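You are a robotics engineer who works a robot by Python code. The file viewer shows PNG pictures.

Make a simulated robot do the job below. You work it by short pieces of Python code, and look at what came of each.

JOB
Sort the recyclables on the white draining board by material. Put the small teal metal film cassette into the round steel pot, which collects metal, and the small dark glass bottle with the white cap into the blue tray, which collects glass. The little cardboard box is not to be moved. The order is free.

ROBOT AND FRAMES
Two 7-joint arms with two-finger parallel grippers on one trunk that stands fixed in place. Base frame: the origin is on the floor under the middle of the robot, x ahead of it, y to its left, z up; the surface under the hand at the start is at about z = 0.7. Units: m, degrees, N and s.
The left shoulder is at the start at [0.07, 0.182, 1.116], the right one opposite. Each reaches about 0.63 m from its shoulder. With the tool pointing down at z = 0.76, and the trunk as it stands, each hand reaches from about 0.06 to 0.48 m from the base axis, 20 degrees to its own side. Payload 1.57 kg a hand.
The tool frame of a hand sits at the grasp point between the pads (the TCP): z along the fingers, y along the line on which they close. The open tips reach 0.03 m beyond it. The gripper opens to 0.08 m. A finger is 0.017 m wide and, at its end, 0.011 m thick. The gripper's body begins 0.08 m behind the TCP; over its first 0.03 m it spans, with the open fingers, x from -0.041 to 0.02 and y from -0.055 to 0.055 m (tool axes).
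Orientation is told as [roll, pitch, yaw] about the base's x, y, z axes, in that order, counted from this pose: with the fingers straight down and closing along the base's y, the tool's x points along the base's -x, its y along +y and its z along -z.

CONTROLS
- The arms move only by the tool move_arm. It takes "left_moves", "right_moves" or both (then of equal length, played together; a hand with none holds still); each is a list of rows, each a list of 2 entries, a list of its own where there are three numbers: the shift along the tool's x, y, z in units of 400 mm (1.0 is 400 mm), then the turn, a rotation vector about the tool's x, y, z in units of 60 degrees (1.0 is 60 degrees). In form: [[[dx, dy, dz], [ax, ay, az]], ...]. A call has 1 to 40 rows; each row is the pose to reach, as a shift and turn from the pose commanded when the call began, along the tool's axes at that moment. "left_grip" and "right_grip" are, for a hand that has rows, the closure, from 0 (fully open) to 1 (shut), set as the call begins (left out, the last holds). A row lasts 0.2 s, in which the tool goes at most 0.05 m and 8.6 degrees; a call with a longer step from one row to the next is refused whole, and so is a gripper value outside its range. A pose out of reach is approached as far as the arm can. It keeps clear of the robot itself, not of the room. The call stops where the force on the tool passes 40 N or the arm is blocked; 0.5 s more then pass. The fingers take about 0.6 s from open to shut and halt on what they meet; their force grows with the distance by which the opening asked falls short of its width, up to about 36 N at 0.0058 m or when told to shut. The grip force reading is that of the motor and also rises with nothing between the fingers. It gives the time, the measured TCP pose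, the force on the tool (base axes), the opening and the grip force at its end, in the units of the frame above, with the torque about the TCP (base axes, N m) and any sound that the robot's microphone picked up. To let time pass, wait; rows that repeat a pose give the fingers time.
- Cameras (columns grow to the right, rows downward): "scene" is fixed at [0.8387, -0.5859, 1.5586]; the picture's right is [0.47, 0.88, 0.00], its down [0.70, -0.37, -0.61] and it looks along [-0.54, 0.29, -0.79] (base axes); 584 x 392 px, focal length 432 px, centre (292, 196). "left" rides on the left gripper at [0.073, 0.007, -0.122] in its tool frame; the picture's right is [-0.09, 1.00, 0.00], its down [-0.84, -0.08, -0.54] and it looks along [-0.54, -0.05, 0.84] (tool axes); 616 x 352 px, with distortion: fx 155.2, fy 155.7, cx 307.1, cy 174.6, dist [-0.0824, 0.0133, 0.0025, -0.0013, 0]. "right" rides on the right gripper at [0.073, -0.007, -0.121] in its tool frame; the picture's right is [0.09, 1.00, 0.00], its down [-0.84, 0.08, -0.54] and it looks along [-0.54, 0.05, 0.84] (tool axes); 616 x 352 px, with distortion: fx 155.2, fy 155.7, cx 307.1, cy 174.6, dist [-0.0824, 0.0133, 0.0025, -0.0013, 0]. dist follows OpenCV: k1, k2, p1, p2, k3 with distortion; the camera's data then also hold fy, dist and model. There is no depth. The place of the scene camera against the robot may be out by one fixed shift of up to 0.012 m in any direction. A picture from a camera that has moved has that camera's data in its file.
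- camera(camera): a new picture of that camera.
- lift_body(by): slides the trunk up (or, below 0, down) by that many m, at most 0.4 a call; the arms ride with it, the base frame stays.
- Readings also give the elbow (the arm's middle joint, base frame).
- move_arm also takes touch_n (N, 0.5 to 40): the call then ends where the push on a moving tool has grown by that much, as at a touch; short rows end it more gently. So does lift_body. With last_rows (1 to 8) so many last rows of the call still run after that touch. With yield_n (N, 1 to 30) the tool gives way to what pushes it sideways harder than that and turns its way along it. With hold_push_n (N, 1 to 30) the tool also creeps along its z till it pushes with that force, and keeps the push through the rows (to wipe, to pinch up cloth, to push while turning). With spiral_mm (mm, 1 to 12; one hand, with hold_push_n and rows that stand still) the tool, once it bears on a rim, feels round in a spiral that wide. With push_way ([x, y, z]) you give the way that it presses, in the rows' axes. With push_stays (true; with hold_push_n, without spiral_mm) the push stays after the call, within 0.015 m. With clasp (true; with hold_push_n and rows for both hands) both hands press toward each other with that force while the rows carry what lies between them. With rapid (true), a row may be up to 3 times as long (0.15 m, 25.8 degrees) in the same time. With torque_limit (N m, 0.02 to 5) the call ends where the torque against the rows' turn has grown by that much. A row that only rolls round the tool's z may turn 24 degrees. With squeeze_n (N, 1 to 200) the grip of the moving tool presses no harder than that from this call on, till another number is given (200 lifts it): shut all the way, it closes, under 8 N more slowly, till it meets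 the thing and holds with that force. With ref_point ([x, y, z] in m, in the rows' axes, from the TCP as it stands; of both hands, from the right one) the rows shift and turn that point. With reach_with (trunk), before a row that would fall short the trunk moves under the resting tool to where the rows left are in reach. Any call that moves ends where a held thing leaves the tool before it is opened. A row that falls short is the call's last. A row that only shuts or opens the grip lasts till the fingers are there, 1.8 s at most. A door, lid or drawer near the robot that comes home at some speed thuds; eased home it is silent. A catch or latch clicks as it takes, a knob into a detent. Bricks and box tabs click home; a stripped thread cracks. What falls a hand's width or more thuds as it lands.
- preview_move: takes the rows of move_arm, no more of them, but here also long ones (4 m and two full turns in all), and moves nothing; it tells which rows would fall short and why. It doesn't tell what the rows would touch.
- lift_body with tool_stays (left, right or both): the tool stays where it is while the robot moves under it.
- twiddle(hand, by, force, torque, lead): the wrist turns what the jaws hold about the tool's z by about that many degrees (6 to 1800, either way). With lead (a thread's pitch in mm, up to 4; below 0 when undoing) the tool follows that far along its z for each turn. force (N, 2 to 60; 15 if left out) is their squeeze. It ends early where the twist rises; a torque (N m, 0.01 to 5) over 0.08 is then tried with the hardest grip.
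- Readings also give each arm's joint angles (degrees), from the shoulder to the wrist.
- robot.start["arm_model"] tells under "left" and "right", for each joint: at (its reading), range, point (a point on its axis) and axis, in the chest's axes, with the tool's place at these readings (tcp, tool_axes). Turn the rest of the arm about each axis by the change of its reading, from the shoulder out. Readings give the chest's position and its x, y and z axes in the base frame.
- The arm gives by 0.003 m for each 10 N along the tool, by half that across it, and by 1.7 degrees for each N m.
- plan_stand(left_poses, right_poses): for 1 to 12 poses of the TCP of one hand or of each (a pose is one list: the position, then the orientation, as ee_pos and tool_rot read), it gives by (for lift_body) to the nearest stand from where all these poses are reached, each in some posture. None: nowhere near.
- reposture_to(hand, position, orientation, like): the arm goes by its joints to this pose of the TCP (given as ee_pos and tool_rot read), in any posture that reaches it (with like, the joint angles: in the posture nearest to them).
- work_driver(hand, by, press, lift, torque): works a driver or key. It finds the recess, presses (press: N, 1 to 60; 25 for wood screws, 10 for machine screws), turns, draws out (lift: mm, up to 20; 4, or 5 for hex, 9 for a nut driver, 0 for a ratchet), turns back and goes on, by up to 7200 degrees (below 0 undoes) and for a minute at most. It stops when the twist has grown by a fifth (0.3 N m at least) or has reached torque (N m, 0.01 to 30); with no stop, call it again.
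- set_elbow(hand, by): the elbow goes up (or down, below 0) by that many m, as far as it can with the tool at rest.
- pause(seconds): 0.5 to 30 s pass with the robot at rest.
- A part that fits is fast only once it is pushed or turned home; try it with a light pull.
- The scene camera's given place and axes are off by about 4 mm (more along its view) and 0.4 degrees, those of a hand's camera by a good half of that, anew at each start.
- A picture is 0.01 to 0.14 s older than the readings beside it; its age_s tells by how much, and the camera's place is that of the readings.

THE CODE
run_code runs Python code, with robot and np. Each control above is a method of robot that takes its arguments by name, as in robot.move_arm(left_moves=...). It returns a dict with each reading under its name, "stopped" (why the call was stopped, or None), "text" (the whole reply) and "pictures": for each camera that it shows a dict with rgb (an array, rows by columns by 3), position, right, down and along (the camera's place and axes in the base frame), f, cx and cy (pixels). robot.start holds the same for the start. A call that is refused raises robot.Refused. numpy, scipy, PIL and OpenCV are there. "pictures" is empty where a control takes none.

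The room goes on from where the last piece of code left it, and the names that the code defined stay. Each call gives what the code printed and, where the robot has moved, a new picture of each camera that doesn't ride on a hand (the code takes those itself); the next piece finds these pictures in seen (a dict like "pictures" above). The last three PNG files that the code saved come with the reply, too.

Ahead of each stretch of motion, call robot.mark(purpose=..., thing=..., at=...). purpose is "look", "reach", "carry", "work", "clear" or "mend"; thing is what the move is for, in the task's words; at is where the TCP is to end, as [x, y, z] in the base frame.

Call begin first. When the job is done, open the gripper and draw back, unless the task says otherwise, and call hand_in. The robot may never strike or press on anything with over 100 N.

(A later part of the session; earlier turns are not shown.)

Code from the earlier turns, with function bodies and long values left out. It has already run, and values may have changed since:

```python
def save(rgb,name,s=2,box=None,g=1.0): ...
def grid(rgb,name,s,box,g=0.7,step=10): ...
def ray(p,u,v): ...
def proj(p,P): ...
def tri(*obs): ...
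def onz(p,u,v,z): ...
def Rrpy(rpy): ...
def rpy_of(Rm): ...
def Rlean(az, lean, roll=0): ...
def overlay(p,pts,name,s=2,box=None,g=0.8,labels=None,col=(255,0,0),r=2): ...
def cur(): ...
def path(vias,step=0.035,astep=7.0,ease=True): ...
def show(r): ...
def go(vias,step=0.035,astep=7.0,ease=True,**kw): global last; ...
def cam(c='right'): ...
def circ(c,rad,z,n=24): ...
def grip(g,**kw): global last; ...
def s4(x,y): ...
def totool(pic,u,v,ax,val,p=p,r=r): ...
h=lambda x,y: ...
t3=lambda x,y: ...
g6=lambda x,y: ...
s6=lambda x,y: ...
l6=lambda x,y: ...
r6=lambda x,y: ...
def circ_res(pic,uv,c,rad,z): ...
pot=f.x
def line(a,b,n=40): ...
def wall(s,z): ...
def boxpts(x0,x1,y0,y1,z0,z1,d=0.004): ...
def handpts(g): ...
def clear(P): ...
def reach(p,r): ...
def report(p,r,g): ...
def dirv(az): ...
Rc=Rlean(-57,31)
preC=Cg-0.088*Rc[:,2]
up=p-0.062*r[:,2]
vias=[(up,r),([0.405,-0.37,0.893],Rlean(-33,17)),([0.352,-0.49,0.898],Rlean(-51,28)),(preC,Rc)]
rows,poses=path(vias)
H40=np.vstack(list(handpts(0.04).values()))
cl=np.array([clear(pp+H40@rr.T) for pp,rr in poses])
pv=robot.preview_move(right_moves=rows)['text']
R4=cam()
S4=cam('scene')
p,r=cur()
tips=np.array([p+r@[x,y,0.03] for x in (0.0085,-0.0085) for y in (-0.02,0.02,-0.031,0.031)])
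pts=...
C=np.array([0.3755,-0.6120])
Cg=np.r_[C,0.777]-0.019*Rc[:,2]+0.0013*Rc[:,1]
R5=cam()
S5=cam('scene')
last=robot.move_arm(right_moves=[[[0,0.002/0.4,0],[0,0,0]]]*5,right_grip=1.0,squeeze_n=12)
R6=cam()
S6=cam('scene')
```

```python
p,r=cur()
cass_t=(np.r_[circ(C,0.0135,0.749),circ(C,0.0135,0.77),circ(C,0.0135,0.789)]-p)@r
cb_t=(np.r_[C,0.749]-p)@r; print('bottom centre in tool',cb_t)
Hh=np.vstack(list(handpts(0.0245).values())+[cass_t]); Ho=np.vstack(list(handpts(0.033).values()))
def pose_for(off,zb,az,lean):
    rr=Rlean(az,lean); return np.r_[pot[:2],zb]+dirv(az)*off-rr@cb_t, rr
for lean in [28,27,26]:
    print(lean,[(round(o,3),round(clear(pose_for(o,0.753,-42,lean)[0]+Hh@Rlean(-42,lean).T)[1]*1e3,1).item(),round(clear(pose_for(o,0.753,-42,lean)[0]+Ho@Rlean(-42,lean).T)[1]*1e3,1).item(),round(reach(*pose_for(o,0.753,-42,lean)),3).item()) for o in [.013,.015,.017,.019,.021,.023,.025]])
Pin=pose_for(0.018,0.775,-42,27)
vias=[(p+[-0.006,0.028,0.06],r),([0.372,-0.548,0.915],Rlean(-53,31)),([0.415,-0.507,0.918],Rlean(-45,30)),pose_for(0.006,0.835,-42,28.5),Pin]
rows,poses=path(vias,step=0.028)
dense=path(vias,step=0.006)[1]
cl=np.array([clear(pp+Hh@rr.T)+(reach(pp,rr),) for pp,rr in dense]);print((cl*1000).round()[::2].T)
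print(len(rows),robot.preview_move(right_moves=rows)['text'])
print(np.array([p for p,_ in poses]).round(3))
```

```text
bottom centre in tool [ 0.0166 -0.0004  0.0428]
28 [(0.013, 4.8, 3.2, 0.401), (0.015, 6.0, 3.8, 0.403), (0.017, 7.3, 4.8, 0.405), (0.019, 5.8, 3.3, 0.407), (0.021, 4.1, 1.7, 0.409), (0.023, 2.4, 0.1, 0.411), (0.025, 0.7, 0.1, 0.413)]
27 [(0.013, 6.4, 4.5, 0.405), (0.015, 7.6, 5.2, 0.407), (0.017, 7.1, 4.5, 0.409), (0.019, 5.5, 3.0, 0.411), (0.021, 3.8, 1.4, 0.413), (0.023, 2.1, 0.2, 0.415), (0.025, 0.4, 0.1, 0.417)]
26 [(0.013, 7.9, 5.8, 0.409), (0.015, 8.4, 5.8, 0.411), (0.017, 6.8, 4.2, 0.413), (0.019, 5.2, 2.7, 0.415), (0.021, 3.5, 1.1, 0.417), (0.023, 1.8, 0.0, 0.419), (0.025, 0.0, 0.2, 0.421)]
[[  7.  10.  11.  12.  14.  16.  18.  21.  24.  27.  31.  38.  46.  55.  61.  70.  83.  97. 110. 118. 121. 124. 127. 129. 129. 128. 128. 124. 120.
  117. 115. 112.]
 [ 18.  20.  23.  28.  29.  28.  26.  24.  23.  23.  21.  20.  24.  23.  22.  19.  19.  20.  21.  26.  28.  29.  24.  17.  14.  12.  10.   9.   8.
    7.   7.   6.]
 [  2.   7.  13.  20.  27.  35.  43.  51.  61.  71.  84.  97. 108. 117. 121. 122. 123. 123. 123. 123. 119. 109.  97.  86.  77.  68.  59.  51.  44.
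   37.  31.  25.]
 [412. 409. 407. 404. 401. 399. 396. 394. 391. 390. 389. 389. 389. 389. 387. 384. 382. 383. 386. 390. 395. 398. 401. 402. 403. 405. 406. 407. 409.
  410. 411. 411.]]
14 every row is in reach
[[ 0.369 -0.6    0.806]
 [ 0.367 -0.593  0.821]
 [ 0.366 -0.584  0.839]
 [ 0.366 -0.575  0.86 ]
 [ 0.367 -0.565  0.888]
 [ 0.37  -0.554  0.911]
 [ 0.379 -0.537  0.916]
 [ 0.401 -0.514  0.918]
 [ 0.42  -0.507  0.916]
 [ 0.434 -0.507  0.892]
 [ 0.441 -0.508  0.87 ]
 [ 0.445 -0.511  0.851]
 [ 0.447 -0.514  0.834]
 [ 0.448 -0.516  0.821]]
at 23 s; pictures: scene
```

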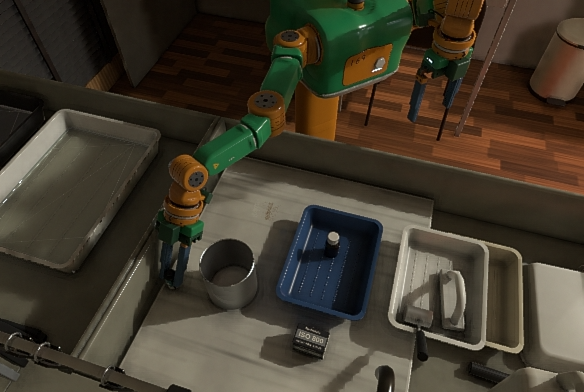

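```python
Pend=pose_for(0.015,0.753,-42,26.5)
Pin=pose_for(0.008,0.80,-42,27)
vias=vias[:3]+[pose_for(0.003,0.84,-42.5,28.5),Pin]
dense=path(vias,step=0.006)[1]
cl=np.array([clear(pp+Hh@rr.T)+(reach(pp,rr),) for pp,rr in dense]);print((cl*1000).round()[::2].T)
assert cl[:,1].min()>0.011
robot.mark(purpose='carry',thing='small teal metal film cassette',at=Pend[0].tolist())
go(vias,step=0.026)
print('aim',Pin[0])
R7=cam(); S7=cam('scene')
p,r=cur()
pts=np.r_[circ(pot[:2],pot[2],pot[3],60),circ(pot[:2],0.048,0.752,48),p+cass_t@r.T]
overlay(R7,pts,'r.png',5,(195,50,425,250),r=1)
overlay(S7,pts,'s.png',7,(160,170,310,320),g=0.55,r=1)
```

```text
[[  7.  10.  11.  12.  14.  16.  19.  22.  25.  28.  33.  41.  49.  57.  64.  75.  88. 102. 113. 119. 123. 126. 128. 129. 129. 128. 127. 125. 121.]
 [ 18.  20.  23.  28.  29.  28.  26.  24.  24.  23.  20.  21.  23.  23.  20.  18.  19.  20.  23.  27.  28.  28.  23.  18.  16.  15.  14.  14.  14.]
 [  2.   7.  14.  20.  28.  36.  44.  53.  63.  75.  88. 101. 112. 119. 121. 122. 123. 123. 123. 123. 116. 105.  94.  86.  77.  69.  62.  56.  50.]
 [412. 409. 407. 404. 401. 398. 396. 393. 391. 390. 389. 389. 389. 388. 385. 383. 383. 384. 387. 392. 396. 399. 400. 401. 402. 402. 403. 404. 404.]]
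{'t': 26.1, 'stopped': None, 'right_ee_pos': [0.4413, -0.5095, 0.8433], 'right_tool_rot': [-0.4, -27.2, -41.9], 'right_wrist_force': [-0.2, 0.0, 0.3], 'right_finger_gap': 0.0243, 'right_gripper_force': 10.7, 'right_joint angles': [99.3, 16.4, 87.0, 50.8, 95.3, 71.3, 152.8], 'right_elbow': [0.2691, -0.267, 1.0108], 'chest position': [0.0037, -0.0023, 0.975]}
   right joints allow a turn about the tool's z of: [10.0, -330.0]
aim [ 0.4406 -0.5097  0.8457]
at 26 s; pictures: scene, r.png, s.png
```

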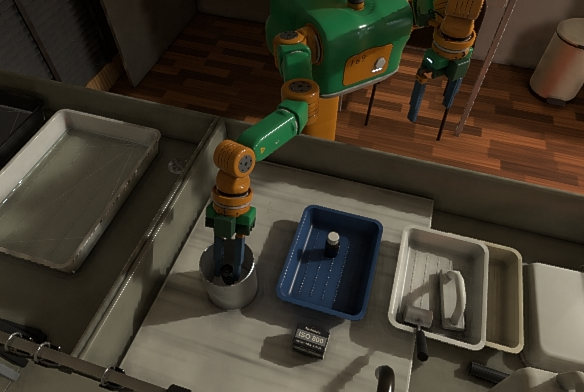

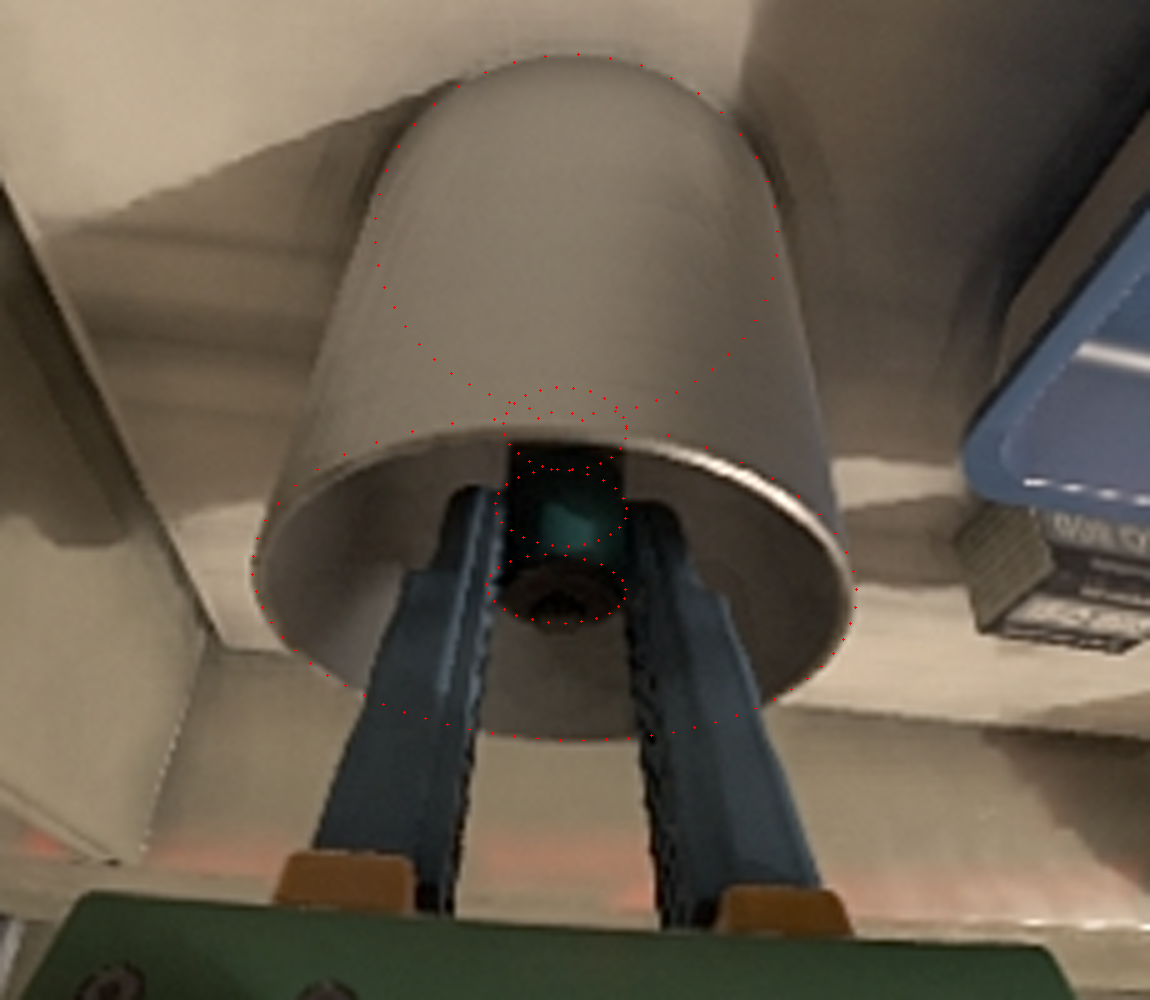

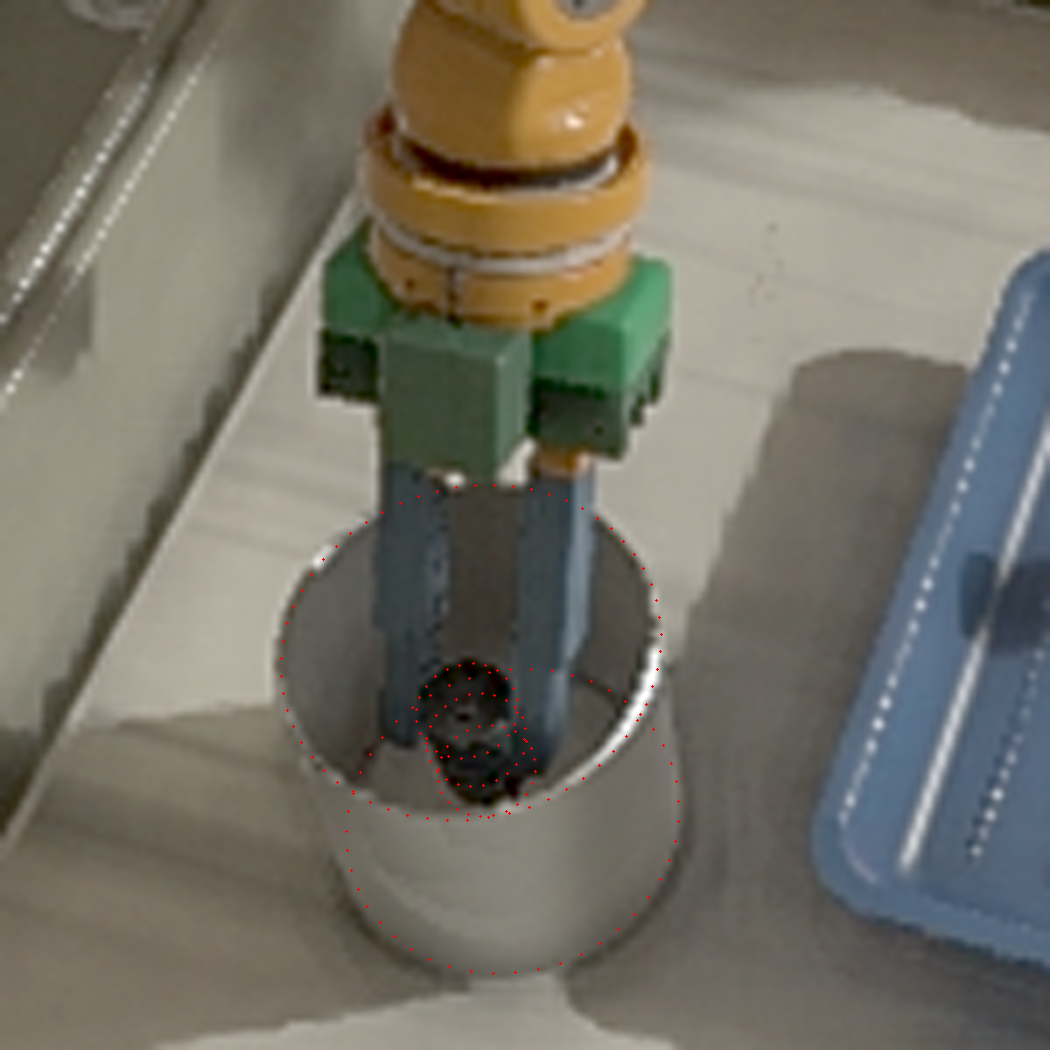

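```python
go([pose_for(0.0135,0.768,-42,26.5),pose_for(0.0145,0.746,-42,26.5)],step=0.005,ease=False,touch_n=2.0)
p,r=cur(); print('cassette bottom',p+r@cb_t, 'clear',clear(p+Ho@r.T))
R8=cam(); S8=cam('scene')
pts=np.r_[circ(pot[:2],pot[2],pot[3],60),circ(pot[:2],0.048,0.752,48)]
overlay(R8,pts,'r.png',3,(135,20,485,320),r=1)
overlay(S8,pts,'s.png',7,(160,170,310,320),g=0.55,r=1)
```

```text
{'t': 28.9, 'stopped': "stopped in row 11 (right hand): the force on the tool changed by as much as was asked; the commanded pose now lies on the row's line, as far along as the tool got", 'right_ee_pos': [0.4461, -0.5134, 0.799], 'right_tool_rot': [0.2, -26.4, -42.1], 'right_wrist_force': [-0.9, 0.6, 0.3], 'right_finger_gap': 0.0243, 'right_gripper_force': 10.5, 'right_joint angles': [93.2, 19.3, 90.9, 46.0, 97.8, 66.5, 154.4], 'right_elbow': [0.2677, -0.2749, 0.9881], 'chest position': [0.0036, -0.0022, 0.975]}
   right joints allow a turn about the tool's z of: [10.0, -330.0]
   stopped in row 11 (right hand): the force on the tool changed by as much as was asked; the commanded pose now lies on the row's line, as far along as the tool got
cassette bottom [ 0.449  -0.5164  0.7532] clear (np.float64(0.10898221734824813), np.float64(0.00559990364824689), np.float64(0.0192634298973261))
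at 29 s; pictures: scene, r.png, s.png
```

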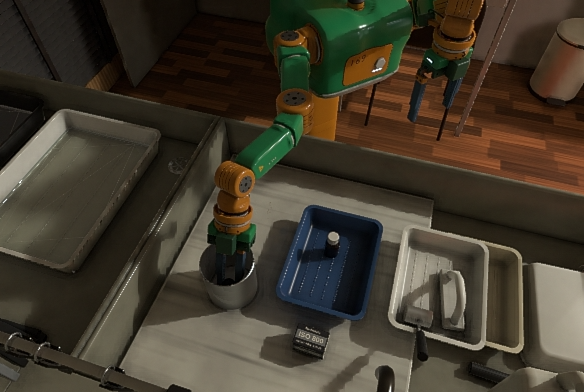

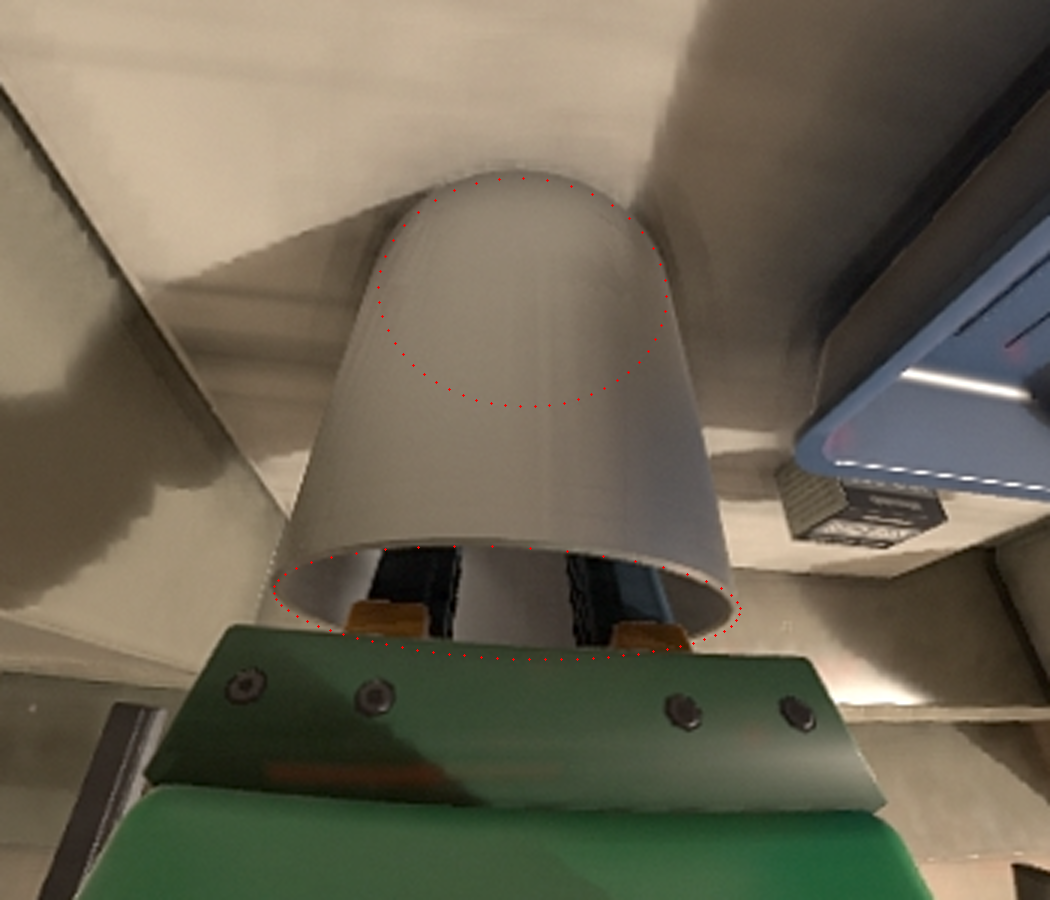

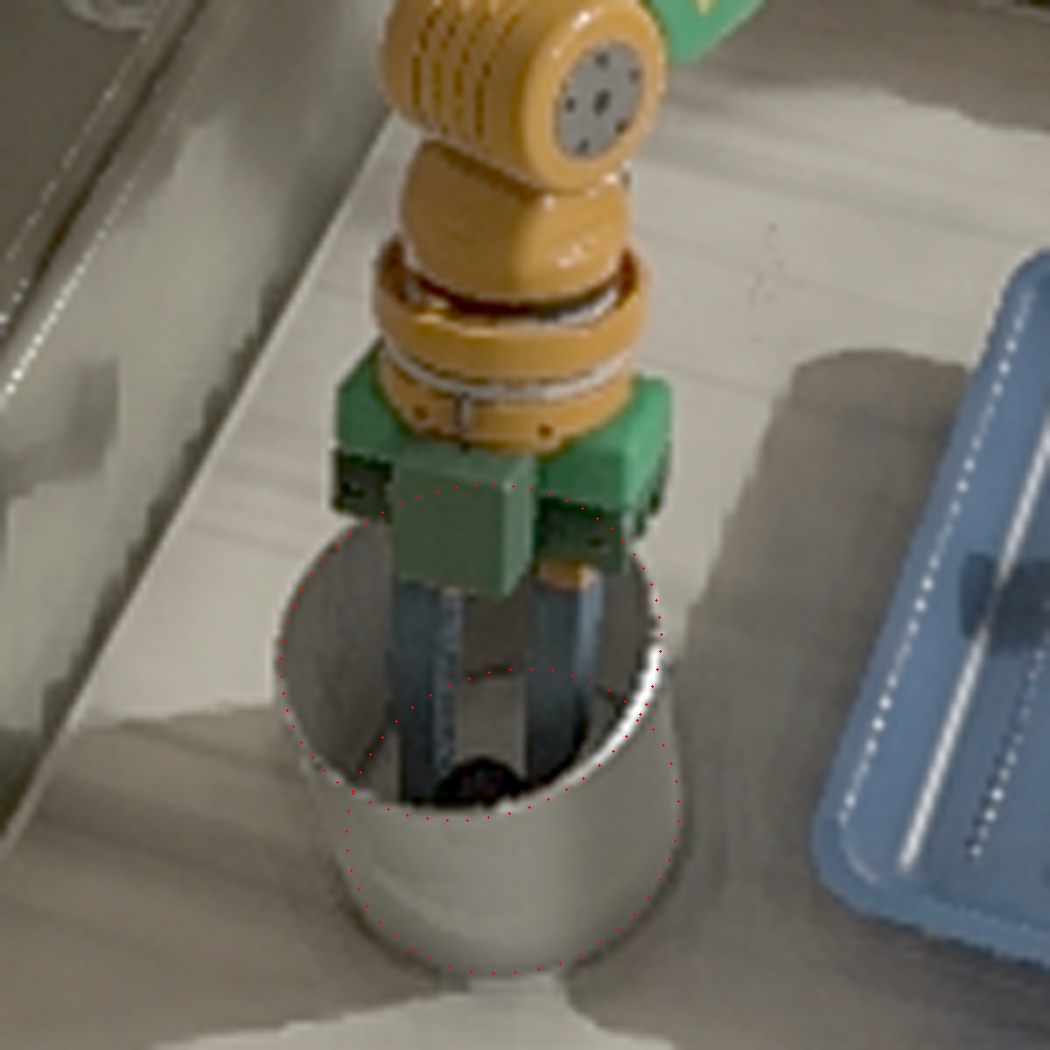

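```python
p,r=cur();d=dirv(-42)
v1=[(p-0.007*d+[0,0,0.035],r),(p-0.022*d+[0,0,0.11],r)]
dense=path(v1,step=0.006)[1]
cl=np.array([clear(pp+Ho@rr.T)+(reach(pp,rr),) for pp,rr in dense]);print((cl*1000).round()[::2].T)
assert cl[:,1].min()>0.004
end=np.array([0.345,-0.42,0.96])
robot.mark(purpose='clear',thing='small teal metal film cassette',at=end.tolist())
grip(0.59)
go(v1,step=0.022)
R9=cam()
go([(end,Rlean(-40,18))],right_grip=0.0)
R10=cam();S10=cam('scene');L10=cam('left')
save(R9['rgb'],'r.png',4,(190,50,430,260),0.6)
save(S10['rgb'],'s.png',4,(120,120,440,392),0.6)
save(R10['rgb'],'r2.png',2,None,0.7)
```

```text
[[109. 110. 112. 115. 118. 122. 122. 124. 125. 125. 126. 127.]
 [  6.   7.   8.  10.  11.  12.  14.  15.  17.  21.  25.  30.]
 [ 22.  29.  37.  47.  57.  69.  80.  91. 102. 112. 120. 127.]
 [408. 407. 406. 405. 404. 403. 403. 403. 403. 404. 405. 405.]]
{'t': 29.4, 'stopped': None, 'right_ee_pos': [0.4463, -0.5131, 0.7993], 'right_tool_rot': [0.2, -26.3, -42.1], 'right_wrist_force': [-0.6, 1.0, -0.3], 'right_finger_gap': 0.0328, 'right_gripper_force': 0.0, 'right_joint angles': [93.2, 19.4, 90.8, 45.7, 97.7, 66.6, 154.7], 'right_elbow': [0.27, -0.275, 0.9869], 'chest position': [0.0036, -0.0022, 0.975]}
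   right joints allow a turn about the tool's z of: [10.0, -330.0]
{'t': 31.4, 'stopped': None, 'right_ee_pos': [0.4306, -0.4978, 0.9084], 'right_tool_rot': [0.3, -26.7, -42.1], 'right_wrist_force': [-0.8, 0.0, -0.2], 'right_finger_gap': 0.0328, 'right_gripper_force': 0.1, 'right_joint angles': [108.8, 15.5, 81.4, 49.5, 89.9, 79.9, 154.6], 'right_elbow': [0.2639, -0.2604, 1.0451], 'chest position': [0.0035, -0.0021, 0.975]}
   right joints allow a turn about the tool's z of: [10.0, -330.0]
{'t': 32.9, 'stopped': None, 'right_ee_pos': [0.3433, -0.4223, 0.9582], 'right_tool_rot': [0.0, -17.8, -40.0], 'right_wrist_force': [0.4, -1.0, 0.0], 'right_finger_gap': 0.0797, 'right_gripper_force': 0.1, 'right_joint angles': [117.4, -2.5, 73.5, 80.9, 77.2, 97.3, 136.1], 'right_elbow': [0.2593, -0.1956, 1.0835], 'chest position': [0.0033, -0.0026, 0.9753]}
   right joints allow a turn about the tool's z of: [30.0, -350.0]
at 33 s; pictures: scene, r.png, s.png, r2.png
```

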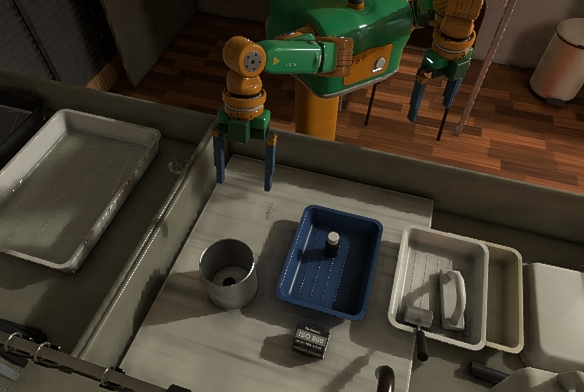

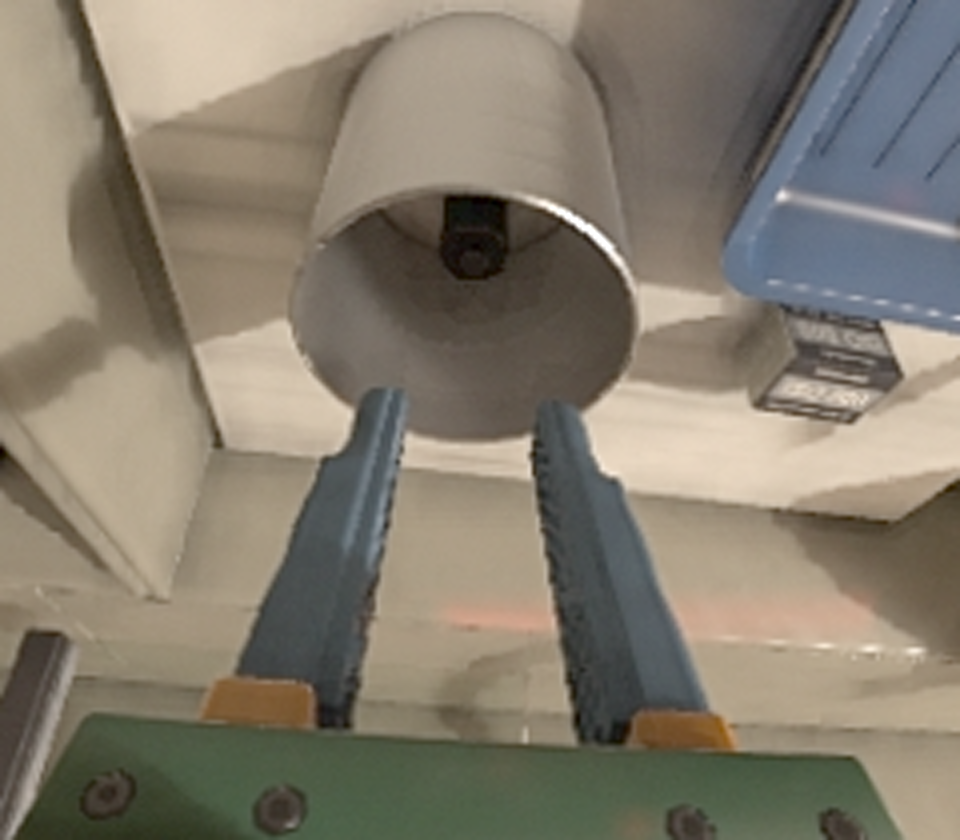

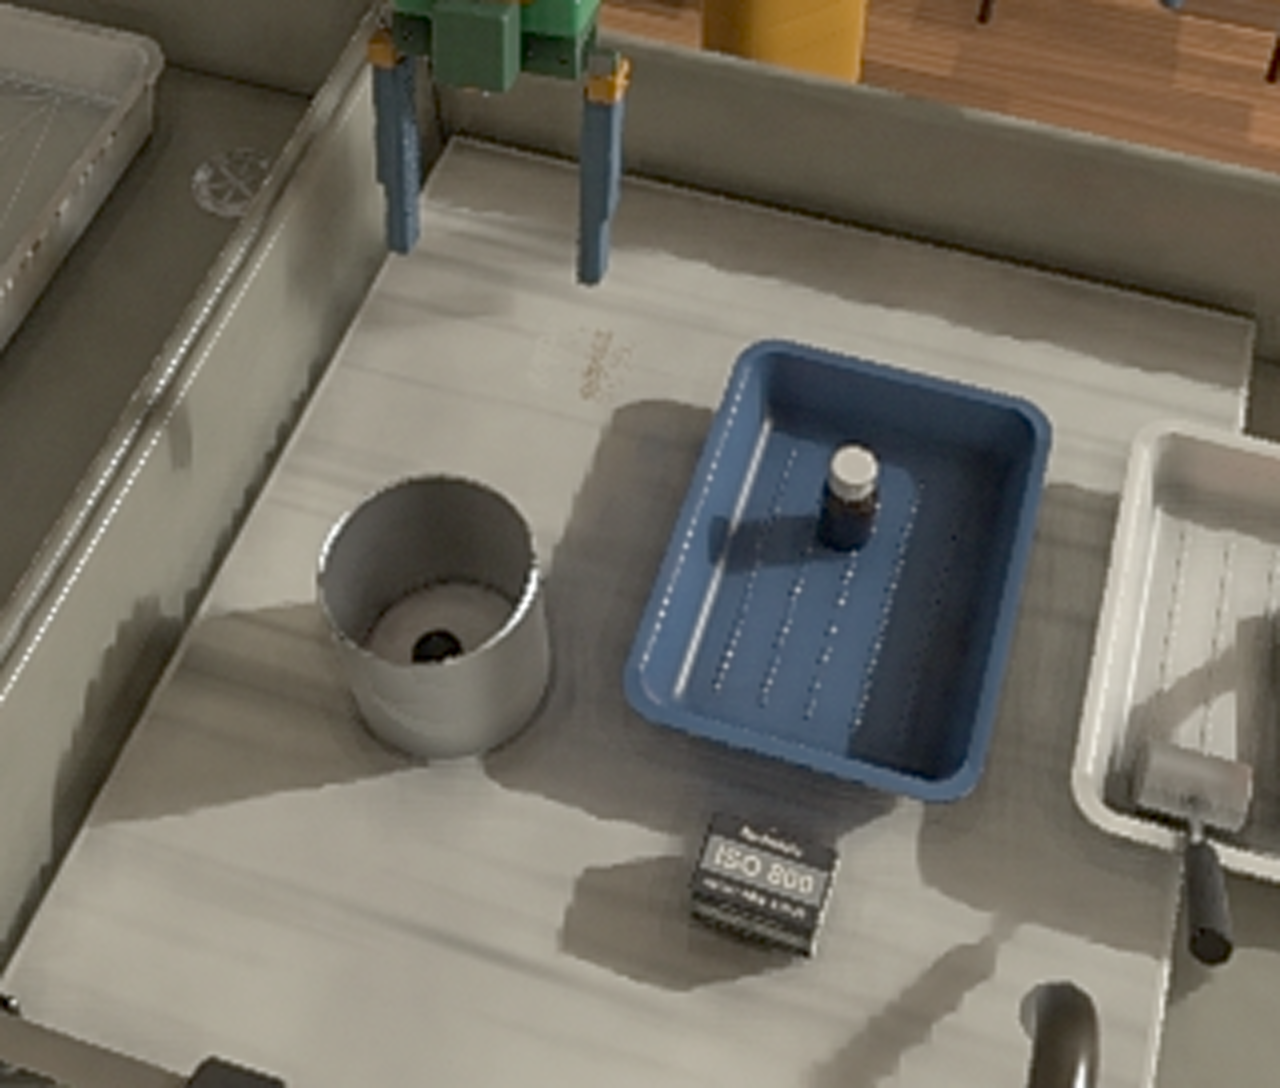

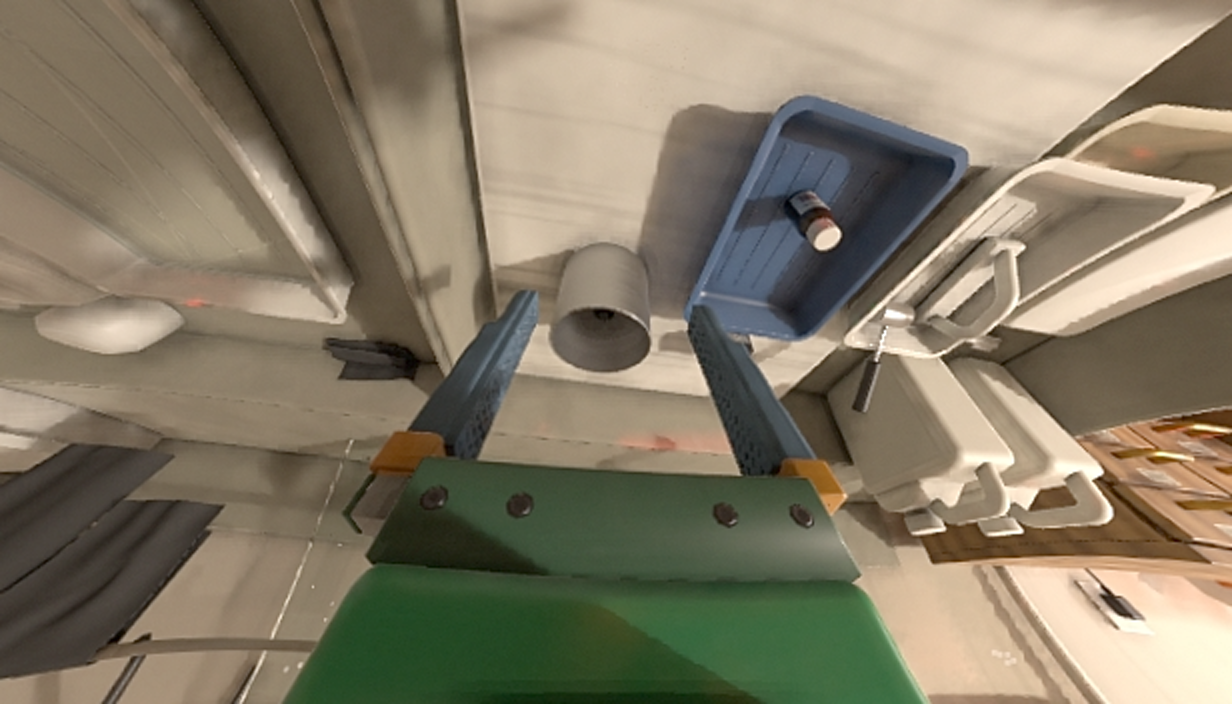

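Request:
hand_in()

```text
Handed in.
```

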